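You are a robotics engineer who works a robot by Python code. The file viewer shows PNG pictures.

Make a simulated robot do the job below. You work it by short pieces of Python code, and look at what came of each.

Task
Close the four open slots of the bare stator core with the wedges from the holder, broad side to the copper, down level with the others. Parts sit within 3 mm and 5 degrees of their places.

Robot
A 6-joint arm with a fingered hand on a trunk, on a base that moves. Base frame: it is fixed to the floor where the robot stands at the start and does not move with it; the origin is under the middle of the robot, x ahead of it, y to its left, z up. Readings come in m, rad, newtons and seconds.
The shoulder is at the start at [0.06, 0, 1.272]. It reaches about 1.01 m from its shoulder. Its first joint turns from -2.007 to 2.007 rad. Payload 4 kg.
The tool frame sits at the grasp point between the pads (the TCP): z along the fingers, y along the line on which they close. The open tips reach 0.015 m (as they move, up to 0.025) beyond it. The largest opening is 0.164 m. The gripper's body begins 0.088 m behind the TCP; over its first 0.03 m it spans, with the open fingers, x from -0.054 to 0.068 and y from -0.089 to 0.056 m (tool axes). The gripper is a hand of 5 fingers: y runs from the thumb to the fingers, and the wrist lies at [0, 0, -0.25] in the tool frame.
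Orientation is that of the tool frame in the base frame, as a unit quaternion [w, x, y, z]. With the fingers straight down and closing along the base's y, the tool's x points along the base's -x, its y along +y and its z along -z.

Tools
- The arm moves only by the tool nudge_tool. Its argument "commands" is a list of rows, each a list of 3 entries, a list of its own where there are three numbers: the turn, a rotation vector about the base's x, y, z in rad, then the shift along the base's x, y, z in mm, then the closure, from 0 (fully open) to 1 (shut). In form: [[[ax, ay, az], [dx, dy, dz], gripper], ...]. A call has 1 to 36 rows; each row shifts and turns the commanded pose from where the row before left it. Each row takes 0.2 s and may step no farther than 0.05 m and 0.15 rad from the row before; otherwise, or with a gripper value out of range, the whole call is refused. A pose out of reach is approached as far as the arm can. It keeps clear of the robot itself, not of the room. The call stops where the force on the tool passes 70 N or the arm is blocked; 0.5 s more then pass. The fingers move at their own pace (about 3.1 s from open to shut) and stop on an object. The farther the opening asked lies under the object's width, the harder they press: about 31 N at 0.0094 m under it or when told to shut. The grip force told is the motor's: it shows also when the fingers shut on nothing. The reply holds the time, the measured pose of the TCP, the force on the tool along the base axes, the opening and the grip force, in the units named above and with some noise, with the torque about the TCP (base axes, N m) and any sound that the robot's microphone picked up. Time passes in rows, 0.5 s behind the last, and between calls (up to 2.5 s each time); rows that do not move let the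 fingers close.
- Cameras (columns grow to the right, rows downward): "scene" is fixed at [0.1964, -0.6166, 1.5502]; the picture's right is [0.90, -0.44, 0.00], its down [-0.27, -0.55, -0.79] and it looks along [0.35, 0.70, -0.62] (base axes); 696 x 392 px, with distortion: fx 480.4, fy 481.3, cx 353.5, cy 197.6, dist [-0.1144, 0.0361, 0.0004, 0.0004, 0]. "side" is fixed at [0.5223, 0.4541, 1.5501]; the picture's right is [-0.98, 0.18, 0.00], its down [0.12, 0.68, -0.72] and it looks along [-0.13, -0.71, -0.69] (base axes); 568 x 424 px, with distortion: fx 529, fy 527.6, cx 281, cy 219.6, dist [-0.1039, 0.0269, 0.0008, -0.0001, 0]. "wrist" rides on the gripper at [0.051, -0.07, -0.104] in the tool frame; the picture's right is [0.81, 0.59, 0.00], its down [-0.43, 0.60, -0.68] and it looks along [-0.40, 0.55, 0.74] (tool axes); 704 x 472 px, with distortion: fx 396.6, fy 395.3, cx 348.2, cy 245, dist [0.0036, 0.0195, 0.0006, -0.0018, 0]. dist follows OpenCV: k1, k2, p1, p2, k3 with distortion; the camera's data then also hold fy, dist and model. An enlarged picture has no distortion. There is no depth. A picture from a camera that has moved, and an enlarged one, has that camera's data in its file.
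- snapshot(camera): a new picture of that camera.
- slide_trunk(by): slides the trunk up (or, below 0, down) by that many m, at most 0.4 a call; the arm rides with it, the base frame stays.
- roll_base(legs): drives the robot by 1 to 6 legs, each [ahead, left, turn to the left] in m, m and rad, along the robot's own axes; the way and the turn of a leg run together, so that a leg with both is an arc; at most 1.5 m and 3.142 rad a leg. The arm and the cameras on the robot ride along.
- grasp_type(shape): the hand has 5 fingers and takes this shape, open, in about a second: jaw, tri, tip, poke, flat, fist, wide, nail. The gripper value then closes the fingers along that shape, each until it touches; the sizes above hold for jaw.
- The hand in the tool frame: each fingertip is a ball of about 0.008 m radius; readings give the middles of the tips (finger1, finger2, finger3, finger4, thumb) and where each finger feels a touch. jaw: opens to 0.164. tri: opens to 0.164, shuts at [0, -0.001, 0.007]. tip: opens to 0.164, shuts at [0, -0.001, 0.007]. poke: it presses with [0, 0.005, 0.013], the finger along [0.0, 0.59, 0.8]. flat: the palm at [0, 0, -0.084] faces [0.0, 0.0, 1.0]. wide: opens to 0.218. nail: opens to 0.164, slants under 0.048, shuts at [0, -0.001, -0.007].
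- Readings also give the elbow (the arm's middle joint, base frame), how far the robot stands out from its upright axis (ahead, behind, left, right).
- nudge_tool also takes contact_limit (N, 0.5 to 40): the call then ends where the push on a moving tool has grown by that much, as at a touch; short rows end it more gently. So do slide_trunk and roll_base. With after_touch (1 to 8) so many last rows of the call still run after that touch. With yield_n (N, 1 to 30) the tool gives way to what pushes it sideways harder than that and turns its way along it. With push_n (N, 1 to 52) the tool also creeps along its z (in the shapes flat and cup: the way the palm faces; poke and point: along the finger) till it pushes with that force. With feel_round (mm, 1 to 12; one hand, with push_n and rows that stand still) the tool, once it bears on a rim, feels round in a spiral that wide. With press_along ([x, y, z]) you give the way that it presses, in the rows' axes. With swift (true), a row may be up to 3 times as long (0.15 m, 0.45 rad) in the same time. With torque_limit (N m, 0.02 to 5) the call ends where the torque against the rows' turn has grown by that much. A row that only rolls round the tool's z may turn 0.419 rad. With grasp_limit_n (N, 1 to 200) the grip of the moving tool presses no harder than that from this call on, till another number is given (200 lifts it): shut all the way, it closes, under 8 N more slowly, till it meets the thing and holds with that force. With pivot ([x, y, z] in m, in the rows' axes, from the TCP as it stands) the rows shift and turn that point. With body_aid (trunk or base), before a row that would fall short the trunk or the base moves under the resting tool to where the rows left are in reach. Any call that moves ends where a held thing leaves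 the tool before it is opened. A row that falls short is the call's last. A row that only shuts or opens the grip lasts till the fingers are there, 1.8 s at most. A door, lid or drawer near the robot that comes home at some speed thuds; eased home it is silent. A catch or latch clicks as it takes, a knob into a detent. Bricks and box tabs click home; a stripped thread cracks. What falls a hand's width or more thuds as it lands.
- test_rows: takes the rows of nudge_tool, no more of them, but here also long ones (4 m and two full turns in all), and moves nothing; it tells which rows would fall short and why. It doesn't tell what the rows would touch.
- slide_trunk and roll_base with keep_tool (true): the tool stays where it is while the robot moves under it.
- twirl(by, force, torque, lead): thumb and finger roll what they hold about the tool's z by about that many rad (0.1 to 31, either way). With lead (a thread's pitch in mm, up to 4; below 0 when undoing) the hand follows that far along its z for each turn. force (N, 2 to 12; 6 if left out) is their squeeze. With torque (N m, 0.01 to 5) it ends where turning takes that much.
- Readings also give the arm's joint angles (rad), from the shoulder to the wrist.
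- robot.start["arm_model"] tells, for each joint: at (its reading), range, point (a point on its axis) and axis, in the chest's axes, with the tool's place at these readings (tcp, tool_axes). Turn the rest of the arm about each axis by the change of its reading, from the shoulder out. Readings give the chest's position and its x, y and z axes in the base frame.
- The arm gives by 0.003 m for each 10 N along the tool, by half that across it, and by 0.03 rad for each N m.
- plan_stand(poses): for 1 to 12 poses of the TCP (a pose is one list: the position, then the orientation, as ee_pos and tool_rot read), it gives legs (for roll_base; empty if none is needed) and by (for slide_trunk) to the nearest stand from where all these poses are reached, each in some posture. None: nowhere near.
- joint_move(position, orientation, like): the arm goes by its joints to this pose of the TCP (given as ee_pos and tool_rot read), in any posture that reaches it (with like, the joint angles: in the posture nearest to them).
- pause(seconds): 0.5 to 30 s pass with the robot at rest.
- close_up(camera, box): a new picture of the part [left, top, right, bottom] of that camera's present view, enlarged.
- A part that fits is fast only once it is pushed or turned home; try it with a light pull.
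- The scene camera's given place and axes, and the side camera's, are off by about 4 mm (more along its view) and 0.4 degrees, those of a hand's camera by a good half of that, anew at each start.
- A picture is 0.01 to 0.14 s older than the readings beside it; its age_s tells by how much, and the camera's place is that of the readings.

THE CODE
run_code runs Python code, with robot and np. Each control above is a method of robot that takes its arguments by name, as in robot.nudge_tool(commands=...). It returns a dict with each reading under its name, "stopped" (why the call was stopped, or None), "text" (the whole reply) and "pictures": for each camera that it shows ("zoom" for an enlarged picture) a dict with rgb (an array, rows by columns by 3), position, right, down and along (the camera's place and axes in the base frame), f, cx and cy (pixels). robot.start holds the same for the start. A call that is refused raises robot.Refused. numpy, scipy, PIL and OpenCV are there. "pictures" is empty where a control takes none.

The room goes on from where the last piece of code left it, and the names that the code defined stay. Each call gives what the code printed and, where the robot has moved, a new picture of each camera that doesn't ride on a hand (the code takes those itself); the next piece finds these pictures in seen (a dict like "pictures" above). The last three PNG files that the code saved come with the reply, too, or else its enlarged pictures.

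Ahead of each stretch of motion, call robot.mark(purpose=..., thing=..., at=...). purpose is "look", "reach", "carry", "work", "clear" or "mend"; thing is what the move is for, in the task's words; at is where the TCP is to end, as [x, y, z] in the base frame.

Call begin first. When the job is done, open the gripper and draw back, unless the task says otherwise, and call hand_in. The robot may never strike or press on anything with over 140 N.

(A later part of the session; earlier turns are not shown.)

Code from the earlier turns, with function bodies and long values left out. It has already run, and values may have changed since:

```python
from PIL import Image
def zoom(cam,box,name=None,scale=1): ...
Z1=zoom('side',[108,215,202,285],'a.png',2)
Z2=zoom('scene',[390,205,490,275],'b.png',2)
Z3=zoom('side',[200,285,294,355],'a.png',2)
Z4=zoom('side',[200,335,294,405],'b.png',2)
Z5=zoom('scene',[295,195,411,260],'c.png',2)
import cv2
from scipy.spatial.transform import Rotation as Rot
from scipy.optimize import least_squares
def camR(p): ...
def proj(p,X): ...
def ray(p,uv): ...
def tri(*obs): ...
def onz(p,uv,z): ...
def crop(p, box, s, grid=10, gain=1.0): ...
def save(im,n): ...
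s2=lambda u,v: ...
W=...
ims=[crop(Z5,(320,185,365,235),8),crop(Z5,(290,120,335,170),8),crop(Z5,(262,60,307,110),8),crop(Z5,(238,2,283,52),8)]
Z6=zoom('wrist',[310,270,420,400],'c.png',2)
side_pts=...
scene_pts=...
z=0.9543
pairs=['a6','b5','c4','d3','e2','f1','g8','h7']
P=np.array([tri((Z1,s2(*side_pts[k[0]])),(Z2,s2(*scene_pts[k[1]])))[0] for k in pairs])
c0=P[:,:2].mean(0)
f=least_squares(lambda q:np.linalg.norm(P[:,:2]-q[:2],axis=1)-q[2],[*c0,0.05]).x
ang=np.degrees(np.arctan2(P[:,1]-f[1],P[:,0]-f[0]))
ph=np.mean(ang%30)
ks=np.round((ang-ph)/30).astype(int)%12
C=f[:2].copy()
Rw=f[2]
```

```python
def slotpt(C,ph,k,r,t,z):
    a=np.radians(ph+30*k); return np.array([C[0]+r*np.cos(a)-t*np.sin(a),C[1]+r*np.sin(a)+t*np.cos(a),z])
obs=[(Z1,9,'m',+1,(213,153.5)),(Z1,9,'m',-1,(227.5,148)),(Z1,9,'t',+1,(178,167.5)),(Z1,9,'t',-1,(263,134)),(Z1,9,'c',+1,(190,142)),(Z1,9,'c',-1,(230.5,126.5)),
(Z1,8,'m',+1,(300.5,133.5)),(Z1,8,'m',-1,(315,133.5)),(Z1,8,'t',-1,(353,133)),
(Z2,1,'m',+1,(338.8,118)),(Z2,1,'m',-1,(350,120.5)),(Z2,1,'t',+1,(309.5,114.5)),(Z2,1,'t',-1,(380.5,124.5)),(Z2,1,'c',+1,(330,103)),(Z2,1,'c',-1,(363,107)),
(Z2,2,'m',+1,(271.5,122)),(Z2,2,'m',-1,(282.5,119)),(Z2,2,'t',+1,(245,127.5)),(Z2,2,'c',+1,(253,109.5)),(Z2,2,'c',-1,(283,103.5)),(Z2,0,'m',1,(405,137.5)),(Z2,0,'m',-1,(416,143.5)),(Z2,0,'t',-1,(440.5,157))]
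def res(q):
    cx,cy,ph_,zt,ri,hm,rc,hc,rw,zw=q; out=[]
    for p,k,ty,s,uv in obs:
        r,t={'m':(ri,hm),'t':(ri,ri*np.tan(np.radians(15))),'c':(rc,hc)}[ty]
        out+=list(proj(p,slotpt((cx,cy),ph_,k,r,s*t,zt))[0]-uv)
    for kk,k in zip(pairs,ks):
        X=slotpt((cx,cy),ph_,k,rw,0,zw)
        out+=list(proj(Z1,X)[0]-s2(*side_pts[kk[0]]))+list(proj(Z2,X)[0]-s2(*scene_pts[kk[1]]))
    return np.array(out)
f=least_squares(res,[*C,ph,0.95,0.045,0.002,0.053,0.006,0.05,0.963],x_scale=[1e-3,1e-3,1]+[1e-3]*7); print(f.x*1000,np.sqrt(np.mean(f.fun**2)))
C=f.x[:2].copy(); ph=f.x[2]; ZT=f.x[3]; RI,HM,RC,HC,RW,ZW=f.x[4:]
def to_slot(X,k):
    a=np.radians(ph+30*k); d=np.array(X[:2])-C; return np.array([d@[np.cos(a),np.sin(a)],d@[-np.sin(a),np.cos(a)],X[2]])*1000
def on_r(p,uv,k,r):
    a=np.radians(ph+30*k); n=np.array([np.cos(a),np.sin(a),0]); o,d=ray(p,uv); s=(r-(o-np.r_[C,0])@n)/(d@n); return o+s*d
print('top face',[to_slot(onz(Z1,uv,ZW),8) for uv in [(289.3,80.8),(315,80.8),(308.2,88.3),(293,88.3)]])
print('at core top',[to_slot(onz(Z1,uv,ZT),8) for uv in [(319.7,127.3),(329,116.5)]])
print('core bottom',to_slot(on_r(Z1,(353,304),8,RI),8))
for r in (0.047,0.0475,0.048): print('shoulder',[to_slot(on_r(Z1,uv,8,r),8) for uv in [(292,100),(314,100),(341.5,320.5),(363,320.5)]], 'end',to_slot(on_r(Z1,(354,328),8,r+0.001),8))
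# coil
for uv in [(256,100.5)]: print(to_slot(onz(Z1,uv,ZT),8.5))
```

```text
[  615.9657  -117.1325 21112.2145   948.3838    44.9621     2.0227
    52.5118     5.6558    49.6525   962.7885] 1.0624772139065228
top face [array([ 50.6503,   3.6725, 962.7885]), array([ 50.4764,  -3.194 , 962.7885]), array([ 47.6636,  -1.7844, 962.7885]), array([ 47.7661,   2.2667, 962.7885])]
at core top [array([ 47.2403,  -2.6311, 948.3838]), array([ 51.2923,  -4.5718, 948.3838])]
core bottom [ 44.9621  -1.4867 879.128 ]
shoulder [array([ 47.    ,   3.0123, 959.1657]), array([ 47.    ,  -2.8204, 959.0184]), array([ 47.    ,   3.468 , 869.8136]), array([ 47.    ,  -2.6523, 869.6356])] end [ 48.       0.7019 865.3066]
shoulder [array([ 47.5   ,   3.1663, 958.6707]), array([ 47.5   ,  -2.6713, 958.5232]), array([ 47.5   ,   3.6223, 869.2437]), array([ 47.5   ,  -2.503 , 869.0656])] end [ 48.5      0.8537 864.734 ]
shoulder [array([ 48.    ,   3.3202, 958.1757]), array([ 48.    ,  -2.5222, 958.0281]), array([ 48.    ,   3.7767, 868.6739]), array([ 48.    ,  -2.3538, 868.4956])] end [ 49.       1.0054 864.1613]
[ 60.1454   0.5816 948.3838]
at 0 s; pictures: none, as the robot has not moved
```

```python
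def on_rad(p,uv,k):
    a=np.radians(ph+30*k); n=np.array([-np.sin(a),np.cos(a),0]); o,d=ray(p,uv); s=-((o-np.r_[C,0])@n)/(d@n); return o+s*d
print('scene k=-0.5'); 
for uv in [(1015,395),(1025,350),(1040,325),(1060,318),(1100,316),(1130,320),(1138,335)]: print(to_slot(on_rad(Z2,s2(*uv),-0.5),-0.5))
print('scene k=4.5')
for uv in [(328,375),(322,345),(305,338),(270,337),(235,340),(215,358),(206,385),(204,415)]: print(to_slot(on_rad(Z2,s2(*uv),4.5),4.5))
print('side k=5.5')
for uv in [(997,380),(998,335),(1010,315),(1050,303),(1100,297),(1130,302)]: print(to_slot(on_rad(Z1,s2(*uv),5.5),5.5))
def Rtool(yaw):
    # tool pointing down with tool +y at azimuth yaw (deg)
    a=np.radians(yaw); y=np.array([np.cos(a),np.sin(a),0]); z=np.array([0,0,-1.]); return np.c_[np.cross(y,z),y,z]
def q2R(q): return Rot.from_quat([q[1],q[2],q[3],q[0]]).as_matrix()
def R2q(R): q=Rot.from_matrix(R).as_quat(); return [q[3],q[0],q[1],q[2]]
am=robot.start['arm_model']; print(am['range'])
p0=np.array(robot.start['ee_pos'])
for yaw in (-9.3,170.7):
    r=robot.test_rows(commands=[[[0,0,np.radians(yaw-90)],list((np.array([0.495,0.012,0.99])-p0)*1000),0.8],[[0,0,0],[0,0,-40],0.8]]); print(yaw,r['text'])
```

```text
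scene k=-0.5
[ 84.6202   0.     910.1937]
[ 84.8288   0.     920.8305]
[ 87.4165   0.     925.4562]
[ 92.2985   0.     924.7024]
[102.8353   0.     919.9952]
[111.178    0.     914.9364]
[114.2684   0.     909.8029]
scene k=4.5
[ 57.0824  -0.     959.8585]
[ 58.5246  -0.     966.5453]
[ 61.4019   0.     968.1992]
[ 67.1173  -0.     968.6499]
[ 72.7748   0.     968.2213]
[ 75.8057   0.     964.3863]
[ 76.9427  -0.     958.4538]
[ 76.9004  -0.     951.7481]
side k=5.5
[ 56.8045   0.     956.8934]
[ 57.905    0.     965.0279]
[ 59.8398   0.     968.1837]
[ 65.1221   0.     968.8656]
[ 71.5611   0.     968.1009]
[ 75.2755   0.     966.0868]
[[-1.95477, 1.95477], [-0.31416, 2.70526], [0.0, 0.0], [0.03491, 2.56563], [-2.86234, 2.86234], [-1.41372, 1.41372], [-3.00197, 3.00197]]
-9.3 every row is in reach
fingertips at the last pose, as now bent (base frame): [[0.48, 0.1, 0.944], [0.575, 0.052, 0.944], [0.558, -0.053, 0.944], [0.453, -0.068, 0.944], [0.405, 0.026, 0.944]]
170.7 every row is in reach
fingertips at the last pose, as now bent (base frame): [[0.508, -0.077, 0.944], [0.414, -0.029, 0.944], [0.431, 0.075, 0.944], [0.536, 0.091, 0.944], [0.583, -0.003, 0.944]]
at 0 s; pictures: scene, side
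```

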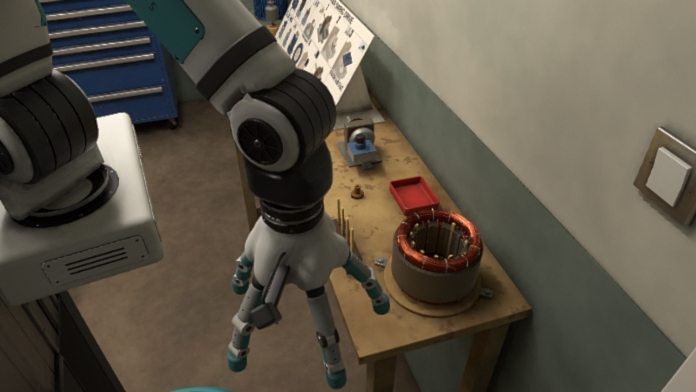

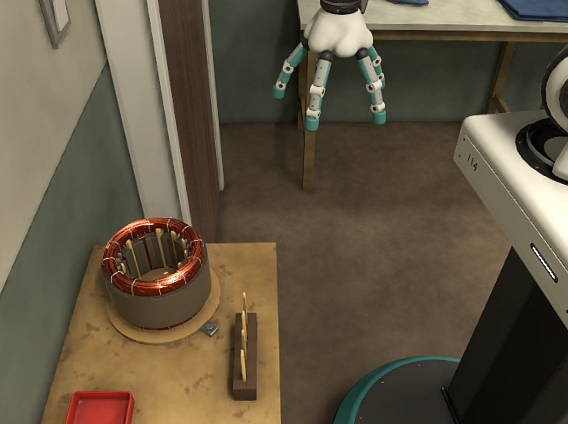

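```python
S0=robot.start['pictures']
print('table corners',tri((S0['side'],(276,242.5)),(S0['scene'],(359,359))), onz(S0['side'],(95,245),0.85), onz(S0['scene'],(531,311),0.85), onz(S0['side'],(42,420),0.85),onz(S0['scene'],(385,115),0.85))
a=zoom('side',[0,0,160,120],'a.png',1.5); b=zoom('scene',[596,110,696,240],'b.png',1.5)
```

```text
table corners (array([ 0.4092, -0.2111,  0.8484]), [np.float64(0.001098354774453892), np.float64(0.001098354774453948)]) [ 0.741  -0.2631  0.85  ] [ 0.7359 -0.2664  0.85  ] [0.7946 0.0739 0.85  ] [0.8588 0.5024 0.85  ]
at 0 s; pictures: a.png, b.png
```

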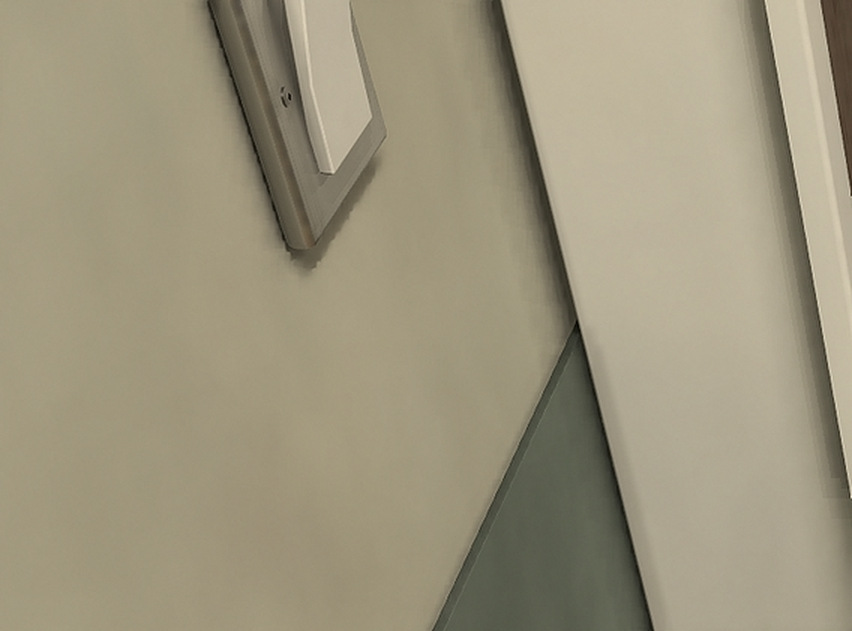

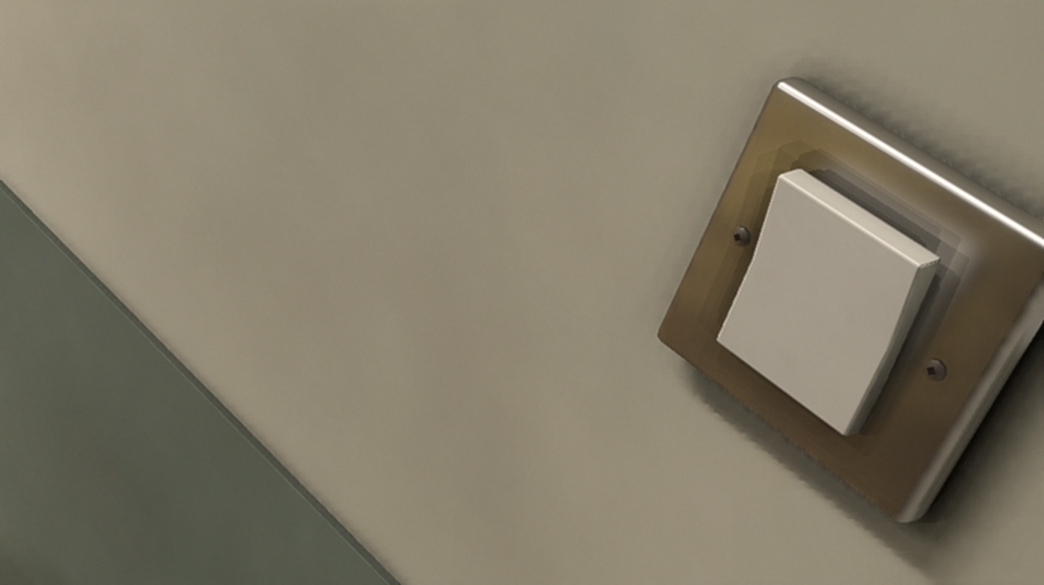

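```python
s15=lambda u,v:((u+0.5)/1.5-0.5,(v+0.5)/1.5-0.5)
print(tri((a,s15(287,97)),(b,s15(741,236))), tri((a,s15(333,172)),(b,s15(718,339))), tri((a,s15(386,135)),(b,s15(897,521))))
```

```text
(array([ 0.7226, -0.3614,  1.242 ]), [np.float64(0.0003402716228677532), np.float64(0.0003402716228678037)]) (array([ 0.718 , -0.3701,  1.2148]), [np.float64(0.0006423649059286014), np.float64(0.0006423649059290294)]) (array([ 0.7127, -0.4327,  1.2   ]), [np.float64(0.000988283874084617), np.float64(0.0009882838740845677)])
at 0 s; pictures: none, as the robot has not moved
```

```python
WP=[w[0] for w in W]
d=WP[3]-WP[0]; print(np.degrees(np.arctan2(d[1],d[0])))
LOG=[]
st={'r':robot.start,'g':0.0}
def cur(): r=st['r']; return np.array(r['ee_pos']),q2R(r['tool_rot'])
def yaw_of(R): return np.degrees(np.arctan2(R[1,1],R[0,1]))
def show(r):
    st['r']=r; LOG.append({k:v for k,v in r.items() if k!='pictures'})
    p,R=cur()
    print('t',r['t'],'p',p,'yaw %.2f'%yaw_of(R),'z-axis',R[:,2],'F',r['force'],'T',r['torque'],'w',r['grip_width'],'gf',r['grasp_force'],'stop',r['stopped'])
    extra=[l for l in r['text'].split('\n') if not any(l.startswith(k) for k in ('t:','ee_pos','tool_rot','force:','torque','grip_width','grasp_force','shape','elbow','trunk','robot x','stands','chest','joint'))]
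    print('   ',' | '.join(extra))
def path_rows(pts,rotvec,g0,g1,n,rot_span=(0,1),g_span=(0,1)):
    # smooth (eased) rows along a polyline rounded by a B-spline; pts[0] is the start
    from scipy.interpolate import BSpline
    pts=np.array(pts,float); k=min(3,len(pts)-1)
    kn=np.r_[np.zeros(k),np.linspace(0,1,len(pts)-k+1),np.ones(k)]
    dense=BSpline(kn,pts,k)(np.linspace(0,1,400)); L=np.r_[0,np.cumsum(np.linalg.norm(np.diff(dense,axis=0),axis=1))]
    def ease(u,a=0.25):
        u=np.clip(u,0,1); v=1/(1-a)
        return np.where(u<a,v*u*u/(2*a),np.where(u>1-a,1-v*(1-u)**2/(2*a),v*(u-a/2)))
    u=np.linspace(0,1,n+1); s=ease(u)*L[-1]
    P=np.c_[[np.interp(s,L,dense[:,i]) for i in range(3)]].T
    fr=ease((u-rot_span[0])/(rot_span[1]-rot_span[0]),0.2); fg=np.clip((u-g_span[0])/(g_span[1]-g_span[0]),0,1)
    rows=[[[float(x) for x in np.array(rotvec)*(fr[i+1]-fr[i])],[float(x) for x in (P[i+1]-P[i])*1000],float(g0+(g1-g0)*fg[i+1])] for i in range(n)]
    return rows,P
def chk(rows): print('rows',len(rows),'max step',max(np.linalg.norm(r[1]) for r in rows).round(1),'max turn',max(np.linalg.norm(r[0]) for r in rows).round(3))
goal=np.r_[WP[2][:2],0.99]
robot.mark(purpose='reach',thing='wedge in the holder',at=[float(x) for x in np.r_[WP[2][:2],0.95]])
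show(robot.grasp_type(shape='tri'))
p,R=cur()
rows,P=path_rows([p,np.r_[goal[:2],1.07],goal],[0,0,np.radians(170.7-90)],0,0.82,16,rot_span=(0,0.9),g_span=(0,0.9)); chk(rows)
t=robot.test_rows(commands=rows); print(t['text'])
```

```text
80.69760280593404
t 0.9 p [ 0.2973 -0.2816  1.107 ] yaw 90.00 z-axis [ 0.  0. -1.] F [0.7, -0.1, -0.3] T [0.02, 0.01, 0.01] w 0.1641 gf 0.0 stop None
    fingertips: [[0.1126, -0.0358, -0.0097], [0.0526, 0.073, 0.007], [-0.0527, 0.0734, 0.0072], [-0.1117, -0.0361, -0.0092], [0.0009, -0.0901, 0.0069]]
rows 16 max step 34.7 max turn 0.122
every row is in reach
fingertips at the last pose, as now bent (base frame): [[0.516, -0.074, 1.001], [0.418, 0.002, 0.984], [0.435, 0.107, 0.984], [0.553, 0.148, 1.001], [0.588, 0.028, 0.984]]
at 1 s; pictures: scene, side
```

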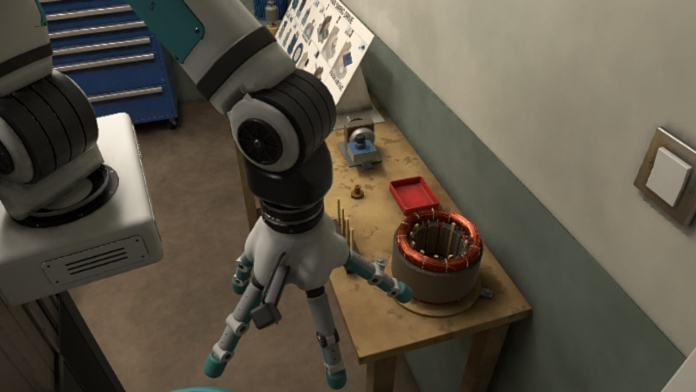

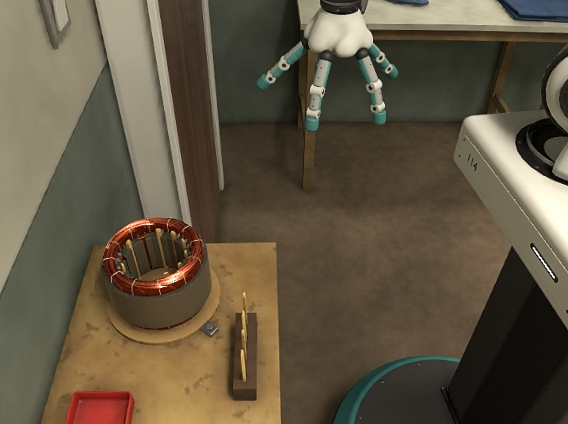

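```python
def pic(cam): return robot.snapshot(camera=cam)['pictures'][cam]
Wst0=zoom('wrist',[150,290,300,400]); Wst0['pose']=cur()
show(robot.nudge_tool(commands=rows))
w=pic('wrist'); save(w['rgb'],'a.png')
tip=np.r_[WP[2][:2],0.965]
def zoom_at(cam,X,half,name=None,scale=1):
    base=pic(cam) if cam=='wrist' else S0[cam]
    u,v=proj(base,X)[0]; h,w_=base['rgb'].shape[:2]; hx=half; hy=half*h/w_
    u=min(max(u,hx),w_-hx); v=min(max(v,hy),h-hy)
    return zoom(cam,[int(round(u-hx)),int(round(v-hy)),int(round(u+hx)),int(round(v+hy))],name,scale)
A=zoom_at('side',tip,47,'b.png',2); B=zoom_at('scene',tip,58,'c.png',2)
```

```text
t 5.3 p [0.4993 0.0427 0.9907] yaw 170.67 z-axis [ 0.0013 -0.0015 -1.    ] F [-0.3, -0.1, 0.2] T [-0.02, 0.0, -0.01] w 0.03 gf 0.1 stop None
    fingertips: [[0.1132, -0.0362, -0.0118], [0.0136, 0.0178, 0.005], [-0.0126, 0.0177, 0.0062], [-0.1119, -0.0371, -0.0107], [-0.0001, -0.0222, 0.0069]]
at 5 s; pictures: scene, side, a.png, b.png, c.png
```

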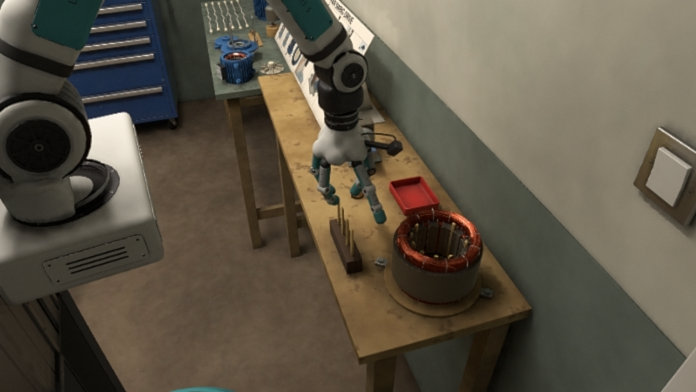

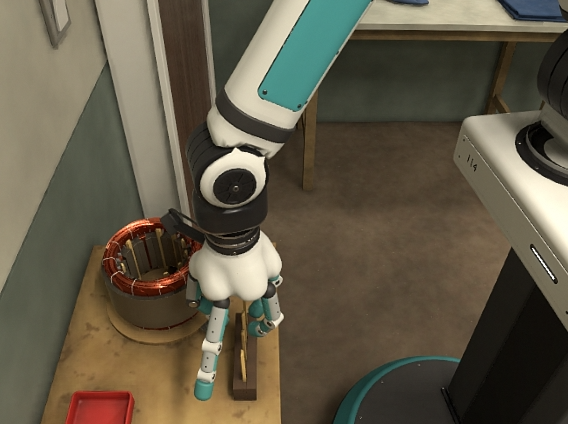

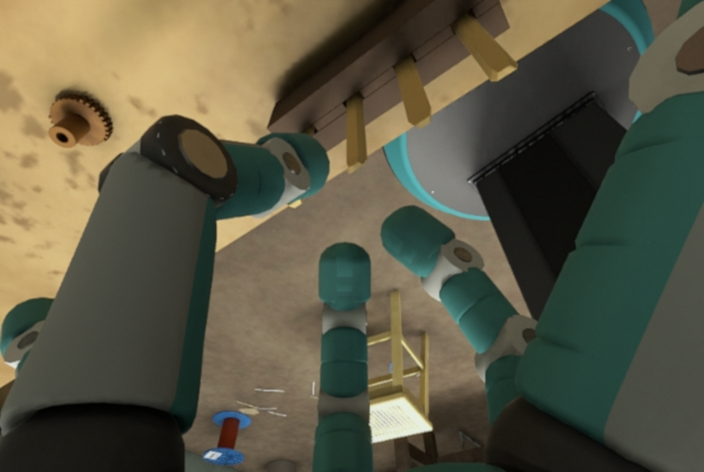

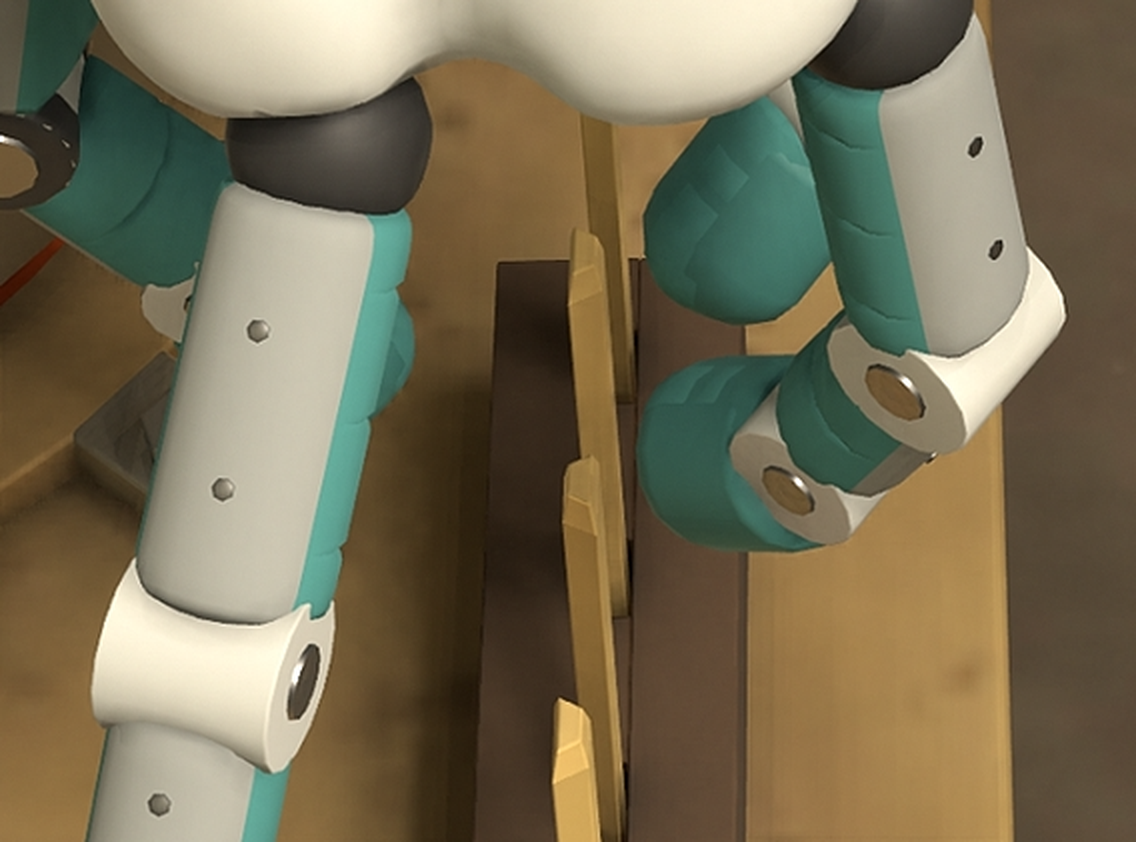

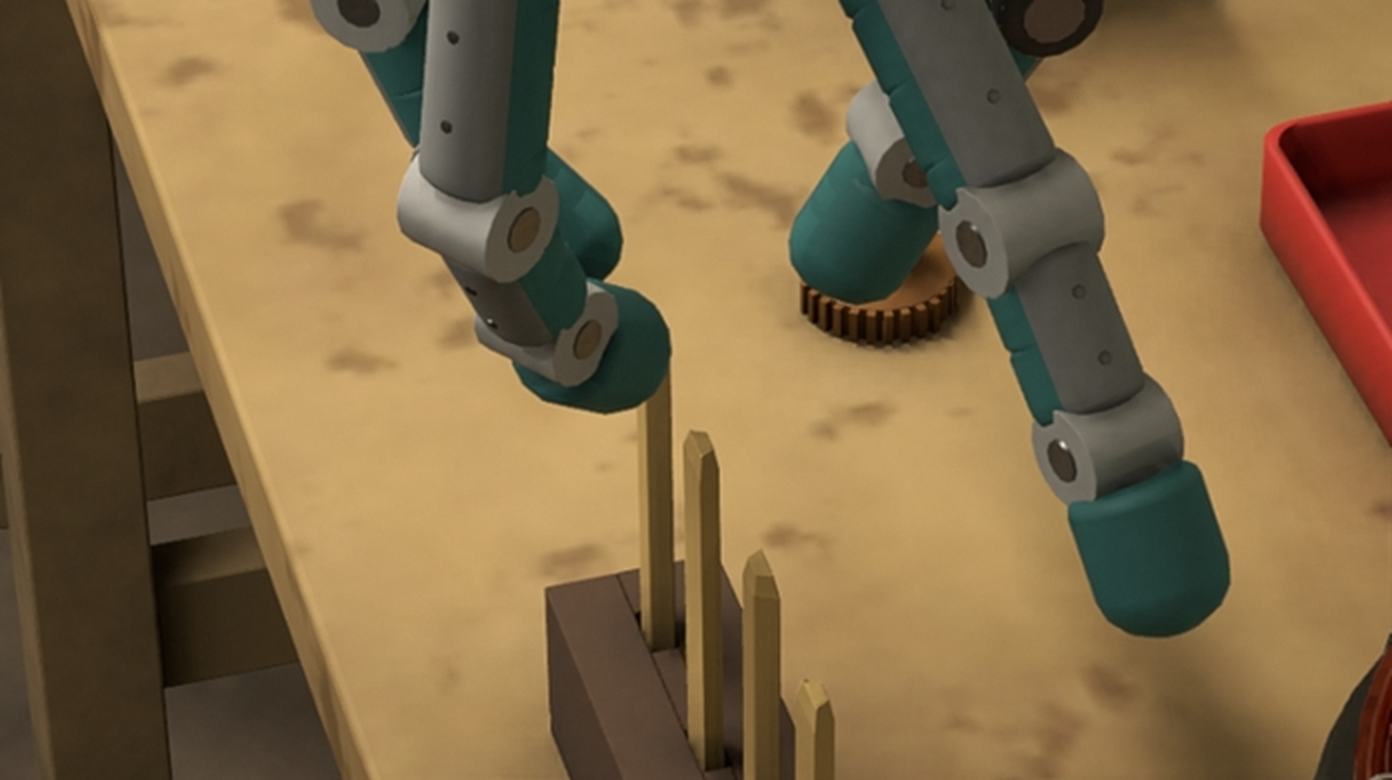

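```python
def tips_tool(n=1):
    return np.array(st['r']['fingertips'])
def overlay(p,pts,rad=0.008,scale=2,col=(255,0,255),im=None):
    if im is None: im=cv2.resize(p['rgb'],None,fx=scale,fy=scale,interpolation=cv2.INTER_CUBIC)
    for X in np.atleast_2d(pts):
        u,v=proj(p,X)[0]; dist=np.linalg.norm(X-p['position']); dz=(X-p['position'])@camR(p)[2]
        c=(int(round(((u+.5)*scale-.5)*16)),int(round(((v+.5)*scale-.5)*16)))
        if rad>0: cv2.circle(im,c,int(p['f']*rad/dz*scale*16),col,1,cv2.LINE_AA,4)
        cv2.circle(im,c,24,col,-1,cv2.LINE_AA,4)
    return im
p,R=cur(); T=tips_tool(); Tw=p+T@R.T
WZ=zoom('wrist',[240,0,560,330])
print({k:v for k,v in WZ.items() if k!='rgb'})
print(robot.start['pictures']['wrist']['position'], (WZ['position']-p)@R)
for q,n in ((WZ,'a.png'),(A,'b.png'),(B,'c.png')):
    im=overlay(q,Tw); im=overlay(q,np.array(WP),0,im=im,col=(255,0,0)); save(im,n)
```

```text
{'position': array([ 0.5602, -0.0189,  1.0958]), 'right': array([-0.7099, -0.7043,  0.002 ]), 'down': array([-0.5183,  0.5244,  0.6755]), 'along': array([-0.4767,  0.4785, -0.7373]), 'f': 568.6, 'cx': 277.5, 'cy': 351.3, 'age_s': 0.053}
[ 0.2473 -0.3523  1.2116] [ 0.051  -0.0702 -0.1049]
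at 5 s; pictures: a.png, b.png, c.png
```

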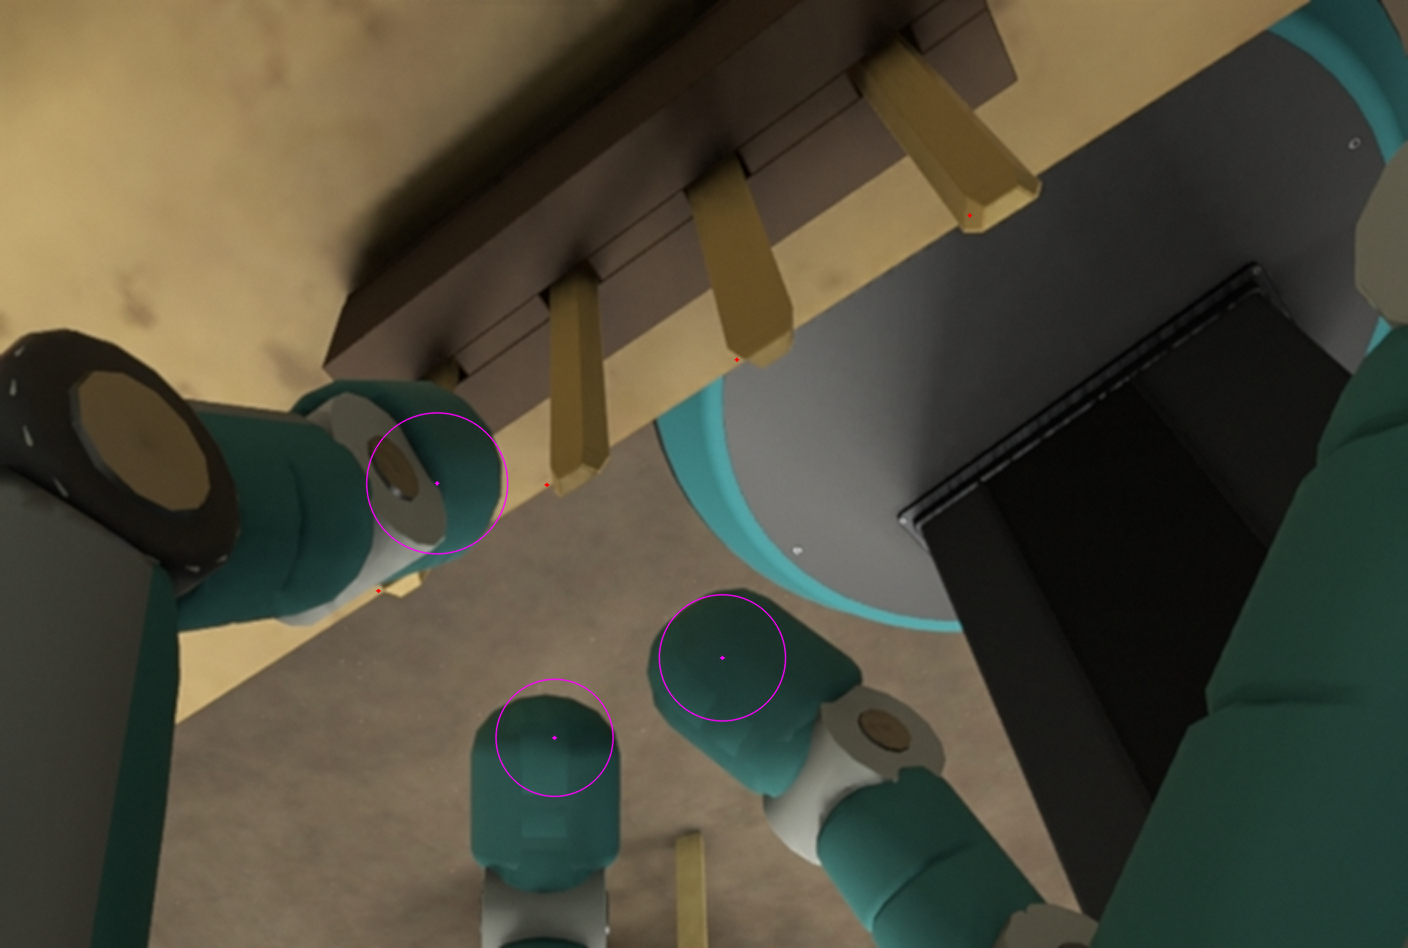

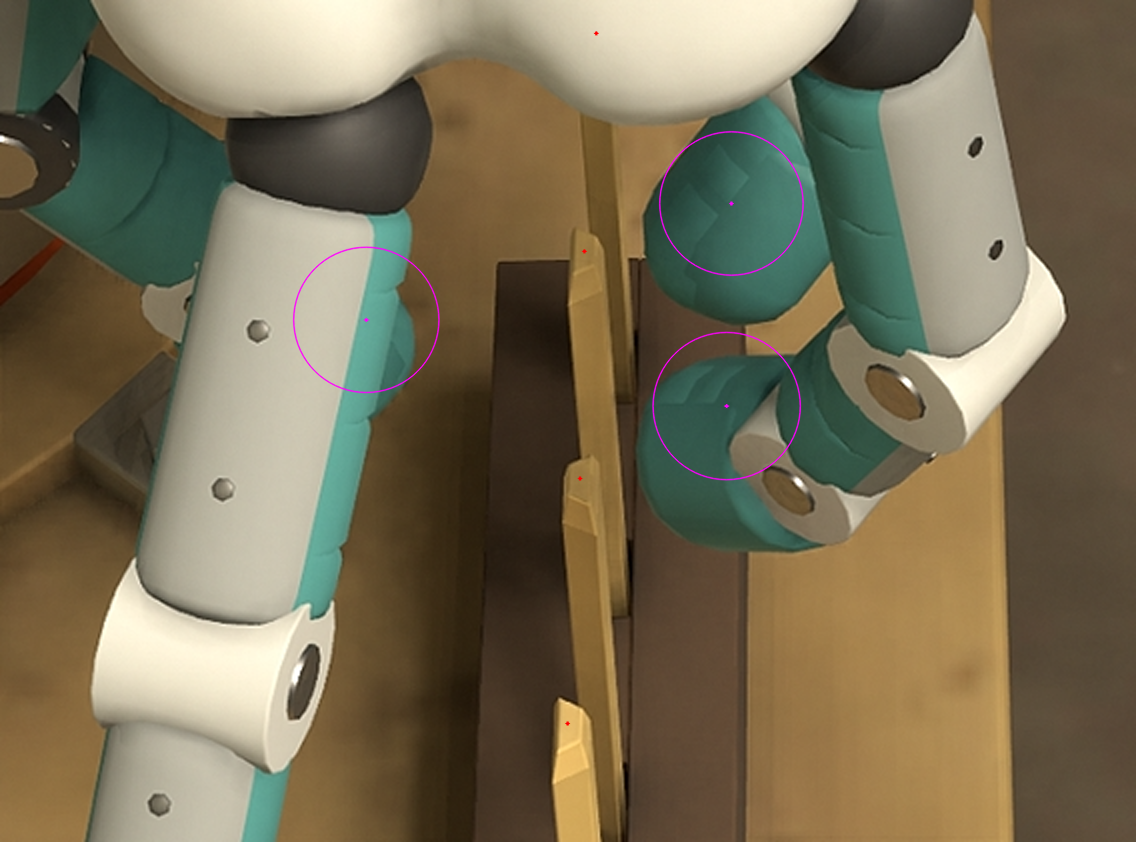

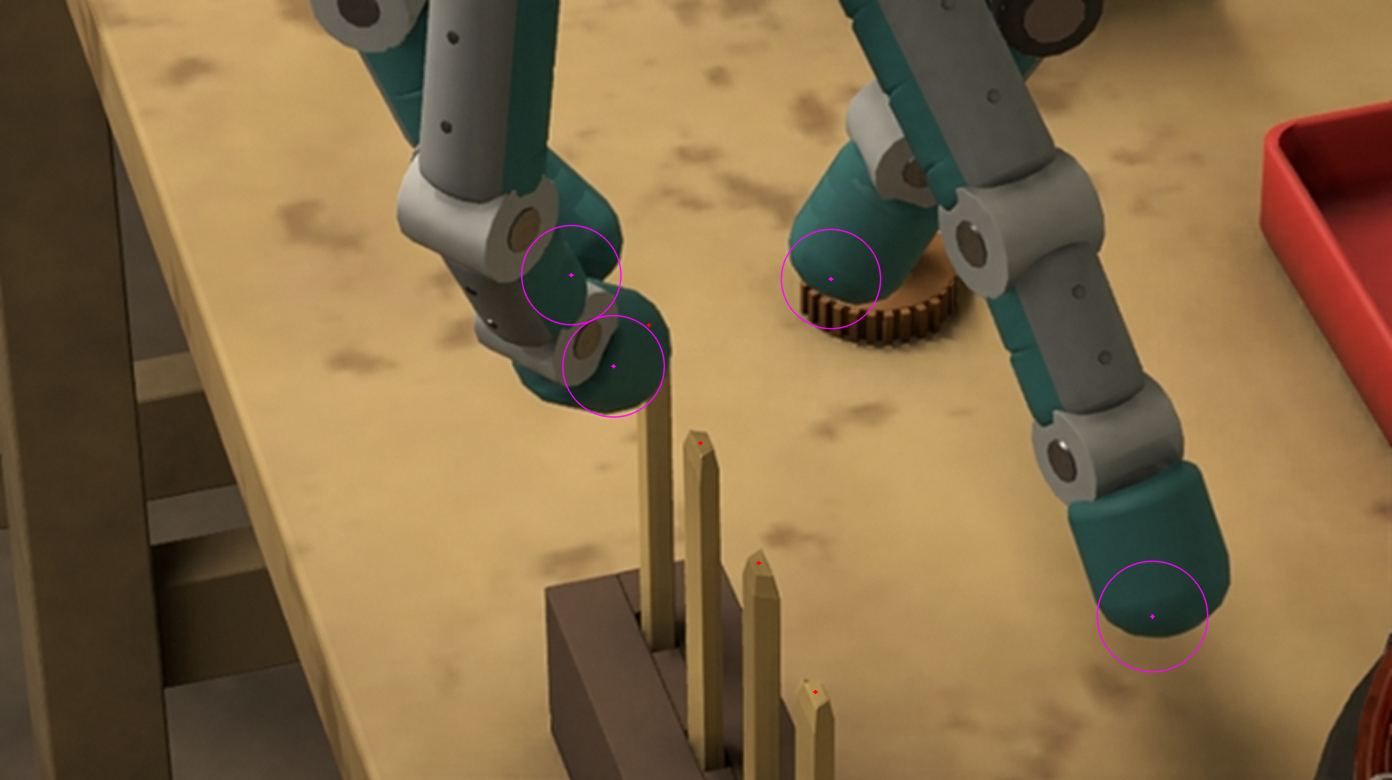

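```python
save(crop(WZ,(170,60,540,320),3.8),'a.png')
save(cv2.resize(Wst0['rgb'],None,fx=2,fy=2,interpolation=cv2.INTER_CUBIC),'b.png')
save(cv2.resize(w['rgb'],None,fx=2,fy=2,interpolation=cv2.INTER_CUBIC),'c.png')
```

```text
at 5 s; pictures: a.png, b.png, c.png
```

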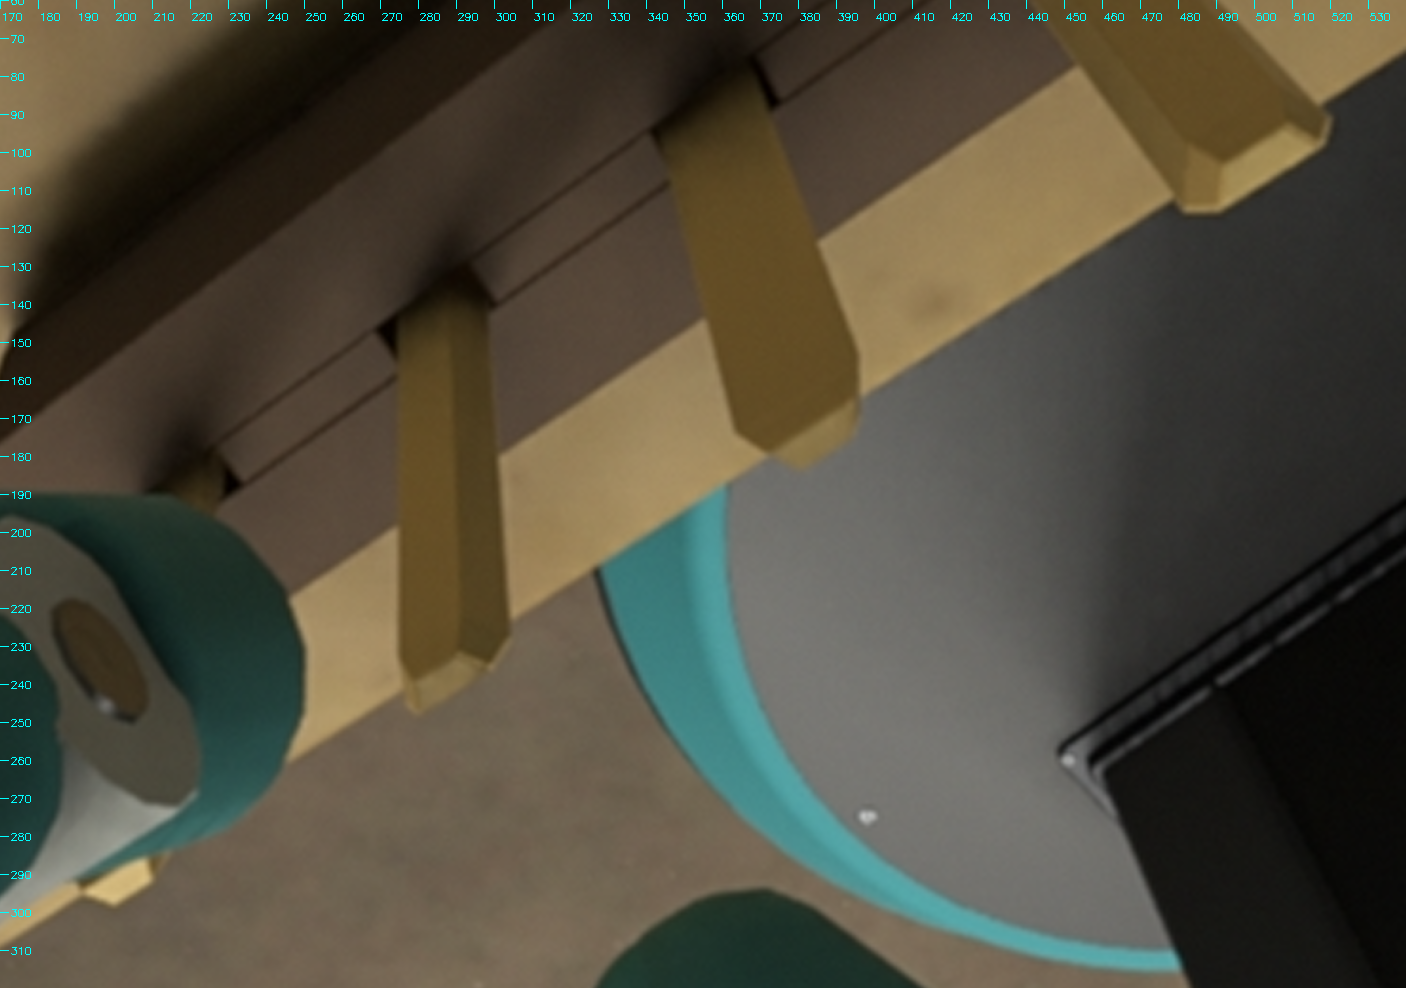

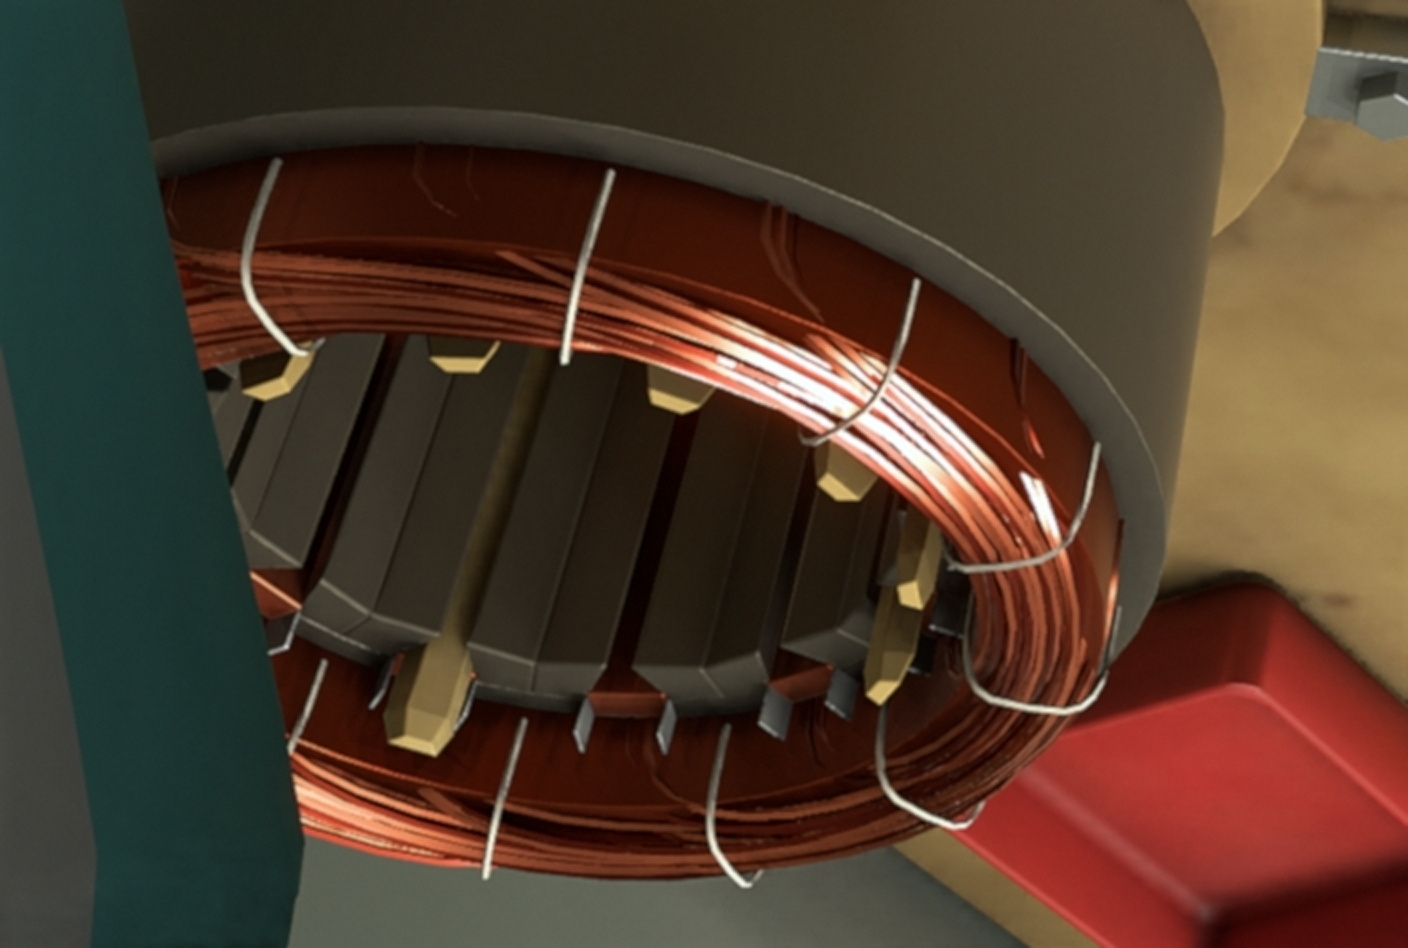

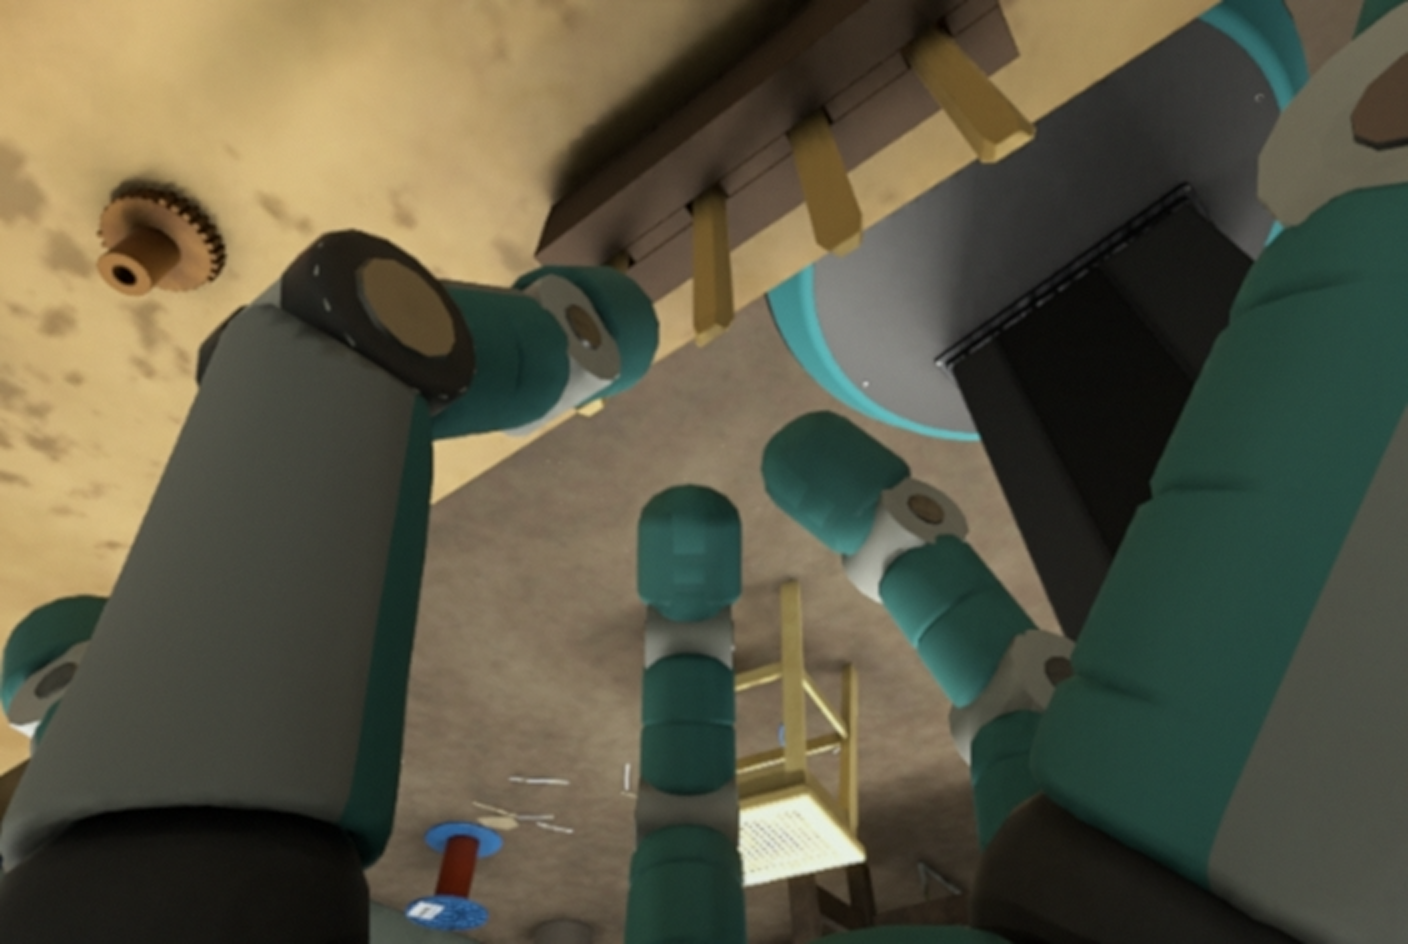

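```python
def corr(p,x):
    # x: rotation vector and shift, both in the camera's own axes
    R=camR(p); q=dict(p); R2=Rot.from_rotvec(x[:3]).as_matrix().T@R
    q['right'],q['down'],q['along']=R2; q['position']=np.array(p['position'])+R.T@x[3:]; return q
# observations: (camera, picture, key, uv, sigma px)
OB=[]
for p_,k,ty,s,uv in obs: OB.append(('side' if p_ is Z1 else 'scene',p_,('s',k,ty,s),uv,0.7))
for kk,k in zip(pairs,ks):
    OB.append(('side',Z1,('s',k,'w',0),s2(*side_pts[kk[0]]),1.0)); OB.append(('scene',Z2,('s',k,'w',0),s2(*scene_pts[kk[1]]),1.0))
for k,uv in {8:(267,391),7:(463,365),6:(680,405),5:(845,491),4:(912,595),3:(881,692),0:(414,746)}.items(): OB.append(('wrist',Wst0,('s',k,'w',0),s2(*uv),1.0))
for key,uv in {(1,'m',-1):(607,667),(1,'m',1):(634,668),(1,'t',1):(703,668),(1,'t',-1):(534,662),(2,'m',-1):(759,654),(2,'m',1):(783,647),(0,'m',1):(470,646)}.items(): OB.append(('wrist',Wst0,('s',)+key,s2(*uv),1.0))
def add(cam,p_,key,uv,sg=0.8): OB.append((cam,p_,key,uv,sg))
add('side',Z3,'W0',(265.5,52.8));add('side',Z3,'W1',(261.5,161.3));add('side',Z3,'W2',(258.8,275.5));add('side',Z4,'W3',(255.7,98.4))
add('scene',Z5,'W0',(341.9,201.6));add('scene',Z5,'W1',(313,137.5));add('scene',Z5,'W2',(283.8,76.5));add('scene',Z5,'W3',(258.6,18.7))
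add('wrist',Z6,'W3',s2(803,871));add('wrist',Z6,'W2',s2(730,787))
add('wrist',WZ,'W0',(502.3,102));add('wrist',WZ,'W1',(384.8,175));add('wrist',WZ,'W2',(286.3,238.8));add('wrist',WZ,'W3',(201,292))
add('side',Z4,'Hpp',s2(404,646));add('wrist',Z6,'Hpp',s2(746,606));add('wrist',WZ,'Hpp',s2(325,368))
add('side',Z4,'Hmp',s2(674,640));add('wrist',Z6,'Hmp',s2(889,567));add('scene',B,'Hmp',s2(546,589))
add('side',Z3,'Hpm',s2(437,335));add('wrist',Z6,'Hpm',s2(442,244))
add('side',Z3,'Hmm',s2(682,329));add('wrist',Z6,'Hmm',s2(602,190));add('wrist',WZ,'Hmm',s2(1017,79))
add('side',Z3,'bolt',s2(124,494));add('wrist',Z6,'bolt',s2(271,242));add('scene',B and Z2,'bolt',s2(39,601))
# finger3's middle plane holds the tool's z axis: points on its centre line in the wrist picture
FP=[(w,s2(690,550),cur()),(w,s2(689,720),cur()),(w,s2(686,900),cur())]
SP=np.array([*C,ph,ZT,RI,HM,RC,HC,RW,ZW])
def smodel(sp,key):
    _,k,ty,s=key; cx,cy,ph_,zt,ri,hm,rc,hc,rw,zw=sp
    r,t,z={'m':(ri,hm,zt),'t':(ri,ri*np.tan(np.radians(15)),zt),'c':(rc,hc,zt),'w':(rw,0,zw)}[ty]
    return slotpt((cx,cy),ph_,k,r,s*t,z)
def BA():
    names=sorted({o[2] for o in OB if isinstance(o[2],str)})
    L0=np.array([tri(*[(o[1],o[3]) for o in OB if o[2]==n])[0] for n in names])
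    ci={'side':0,'scene':1,'wrist':2}
    def res(x):
        cam=x[:18].reshape(3,6); sp=x[18:28]; L=dict(zip(names,x[28:].reshape(-1,3))); out=[]; cache={}
        for c,p_,key,uv,sg in OB:
            if id(p_) not in cache: cache[id(p_)]=corr(p_,cam[ci[c]])
            X=L[key] if isinstance(key,str) else smodel(sp,key)
            out+=list((proj(cache[id(p_)],X)[0]-uv)/sg)
        for p_,uv,(pp,RR) in FP:
            o,d=ray(corr(p_,cam[2]),uv); o=(o-pp)@RR; d=d@RR
            a=np.radians(126); n=np.array([-np.sin(a),np.cos(a),0]); out.append(((o+0.125*d)@n)/0.0005)
        sg=np.array([[.005]*3+[.003,.003,.005]]*2+[[.003]*3+[.0018,.0018,.003]])
        return np.r_[out,(cam/sg).ravel()]
    x0=np.r_[np.zeros(18),SP,L0.ravel()]; xs=np.full(len(x0),1e-3); xs[20]=1
    f=least_squares(res,x0,x_scale=xs,loss='soft_l1',f_scale=2)
    cov=np.linalg.inv(f.jac.T@f.jac); sd=np.sqrt(np.diag(cov))
    print('rms',np.sqrt(np.mean(f.fun**2)),'worst',[(OB[i//2][0],OB[i//2][2],round(f.fun[i],1)) for i in np.argsort(-abs(f.fun[:2*len(OB)]))[:5]])
    print(f.x[:18].reshape(3,6)*1000); print('stator',f.x[18:28]*1000,'\n sd',sd[18:28]*1000)
    L=dict(zip(names,f.x[28:].reshape(-1,3)))
    for i,n in enumerate(names): print(n,L[n],(sd[28+3*i:31+3*i]*1000).round(2))
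    return dict(zip(ci,f.x[:18].reshape(3,6))),f.x[18:28],L
CC,SP2,LM=BA()
```

```text
rms 0.7420676194048064 worst [('side', ('s', np.int64(4), 'w', 0), np.float64(-2.7)), ('side', ('s', np.int64(6), 'w', 0), np.float64(2.6)), ('wrist', ('s', 6, 'w', 0), np.float64(-2.2)), ('wrist', ('s', 5, 'w', 0), np.float64(-2.2)), ('wrist', 'Hpp', np.float64(-2.1))]
[[ 4.9421  5.221   3.4091 -1.6534 -0.3259  1.5127]
 [-1.2275 -1.852  -1.6939  1.6275  2.1213 -5.5953]
 [ 1.9209  3.6652 -1.2369  0.4783 -0.0419 -0.9775]]
stator [  612.8926  -122.7663 20791.0256   949.6523    44.9588     2.0355
    52.4566     5.6535    49.6966   963.9622] 
 sd [  0.7491   0.9922 133.4834   1.9202   0.1533   0.0644   0.2064   0.0919
   0.1387   1.8875]
Hmm [ 0.4689 -0.0387  0.8863] [0.54 0.66 1.95]
Hmp [0.4896 0.0892 0.8864] [0.7  0.56 1.97]
Hpm [ 0.5002 -0.0436  0.8865] [0.6  0.73 1.95]
Hpp [0.5204 0.0842 0.8864] [0.75 0.61 1.97]
W0 [ 0.4873 -0.0244  0.9544] [0.55 0.67 1.88]
W1 [0.4926 0.0072 0.9543] [0.58 0.62 1.88]
W2 [0.4974 0.0389 0.9545] [0.61 0.58 1.88]
W3 [0.5027 0.0705 0.9546] [0.66 0.55 1.88]
bolt [ 0.543  -0.0422  0.8645] [0.69 0.79 1.98]
at 5 s; pictures: none, as the robot has not moved
```

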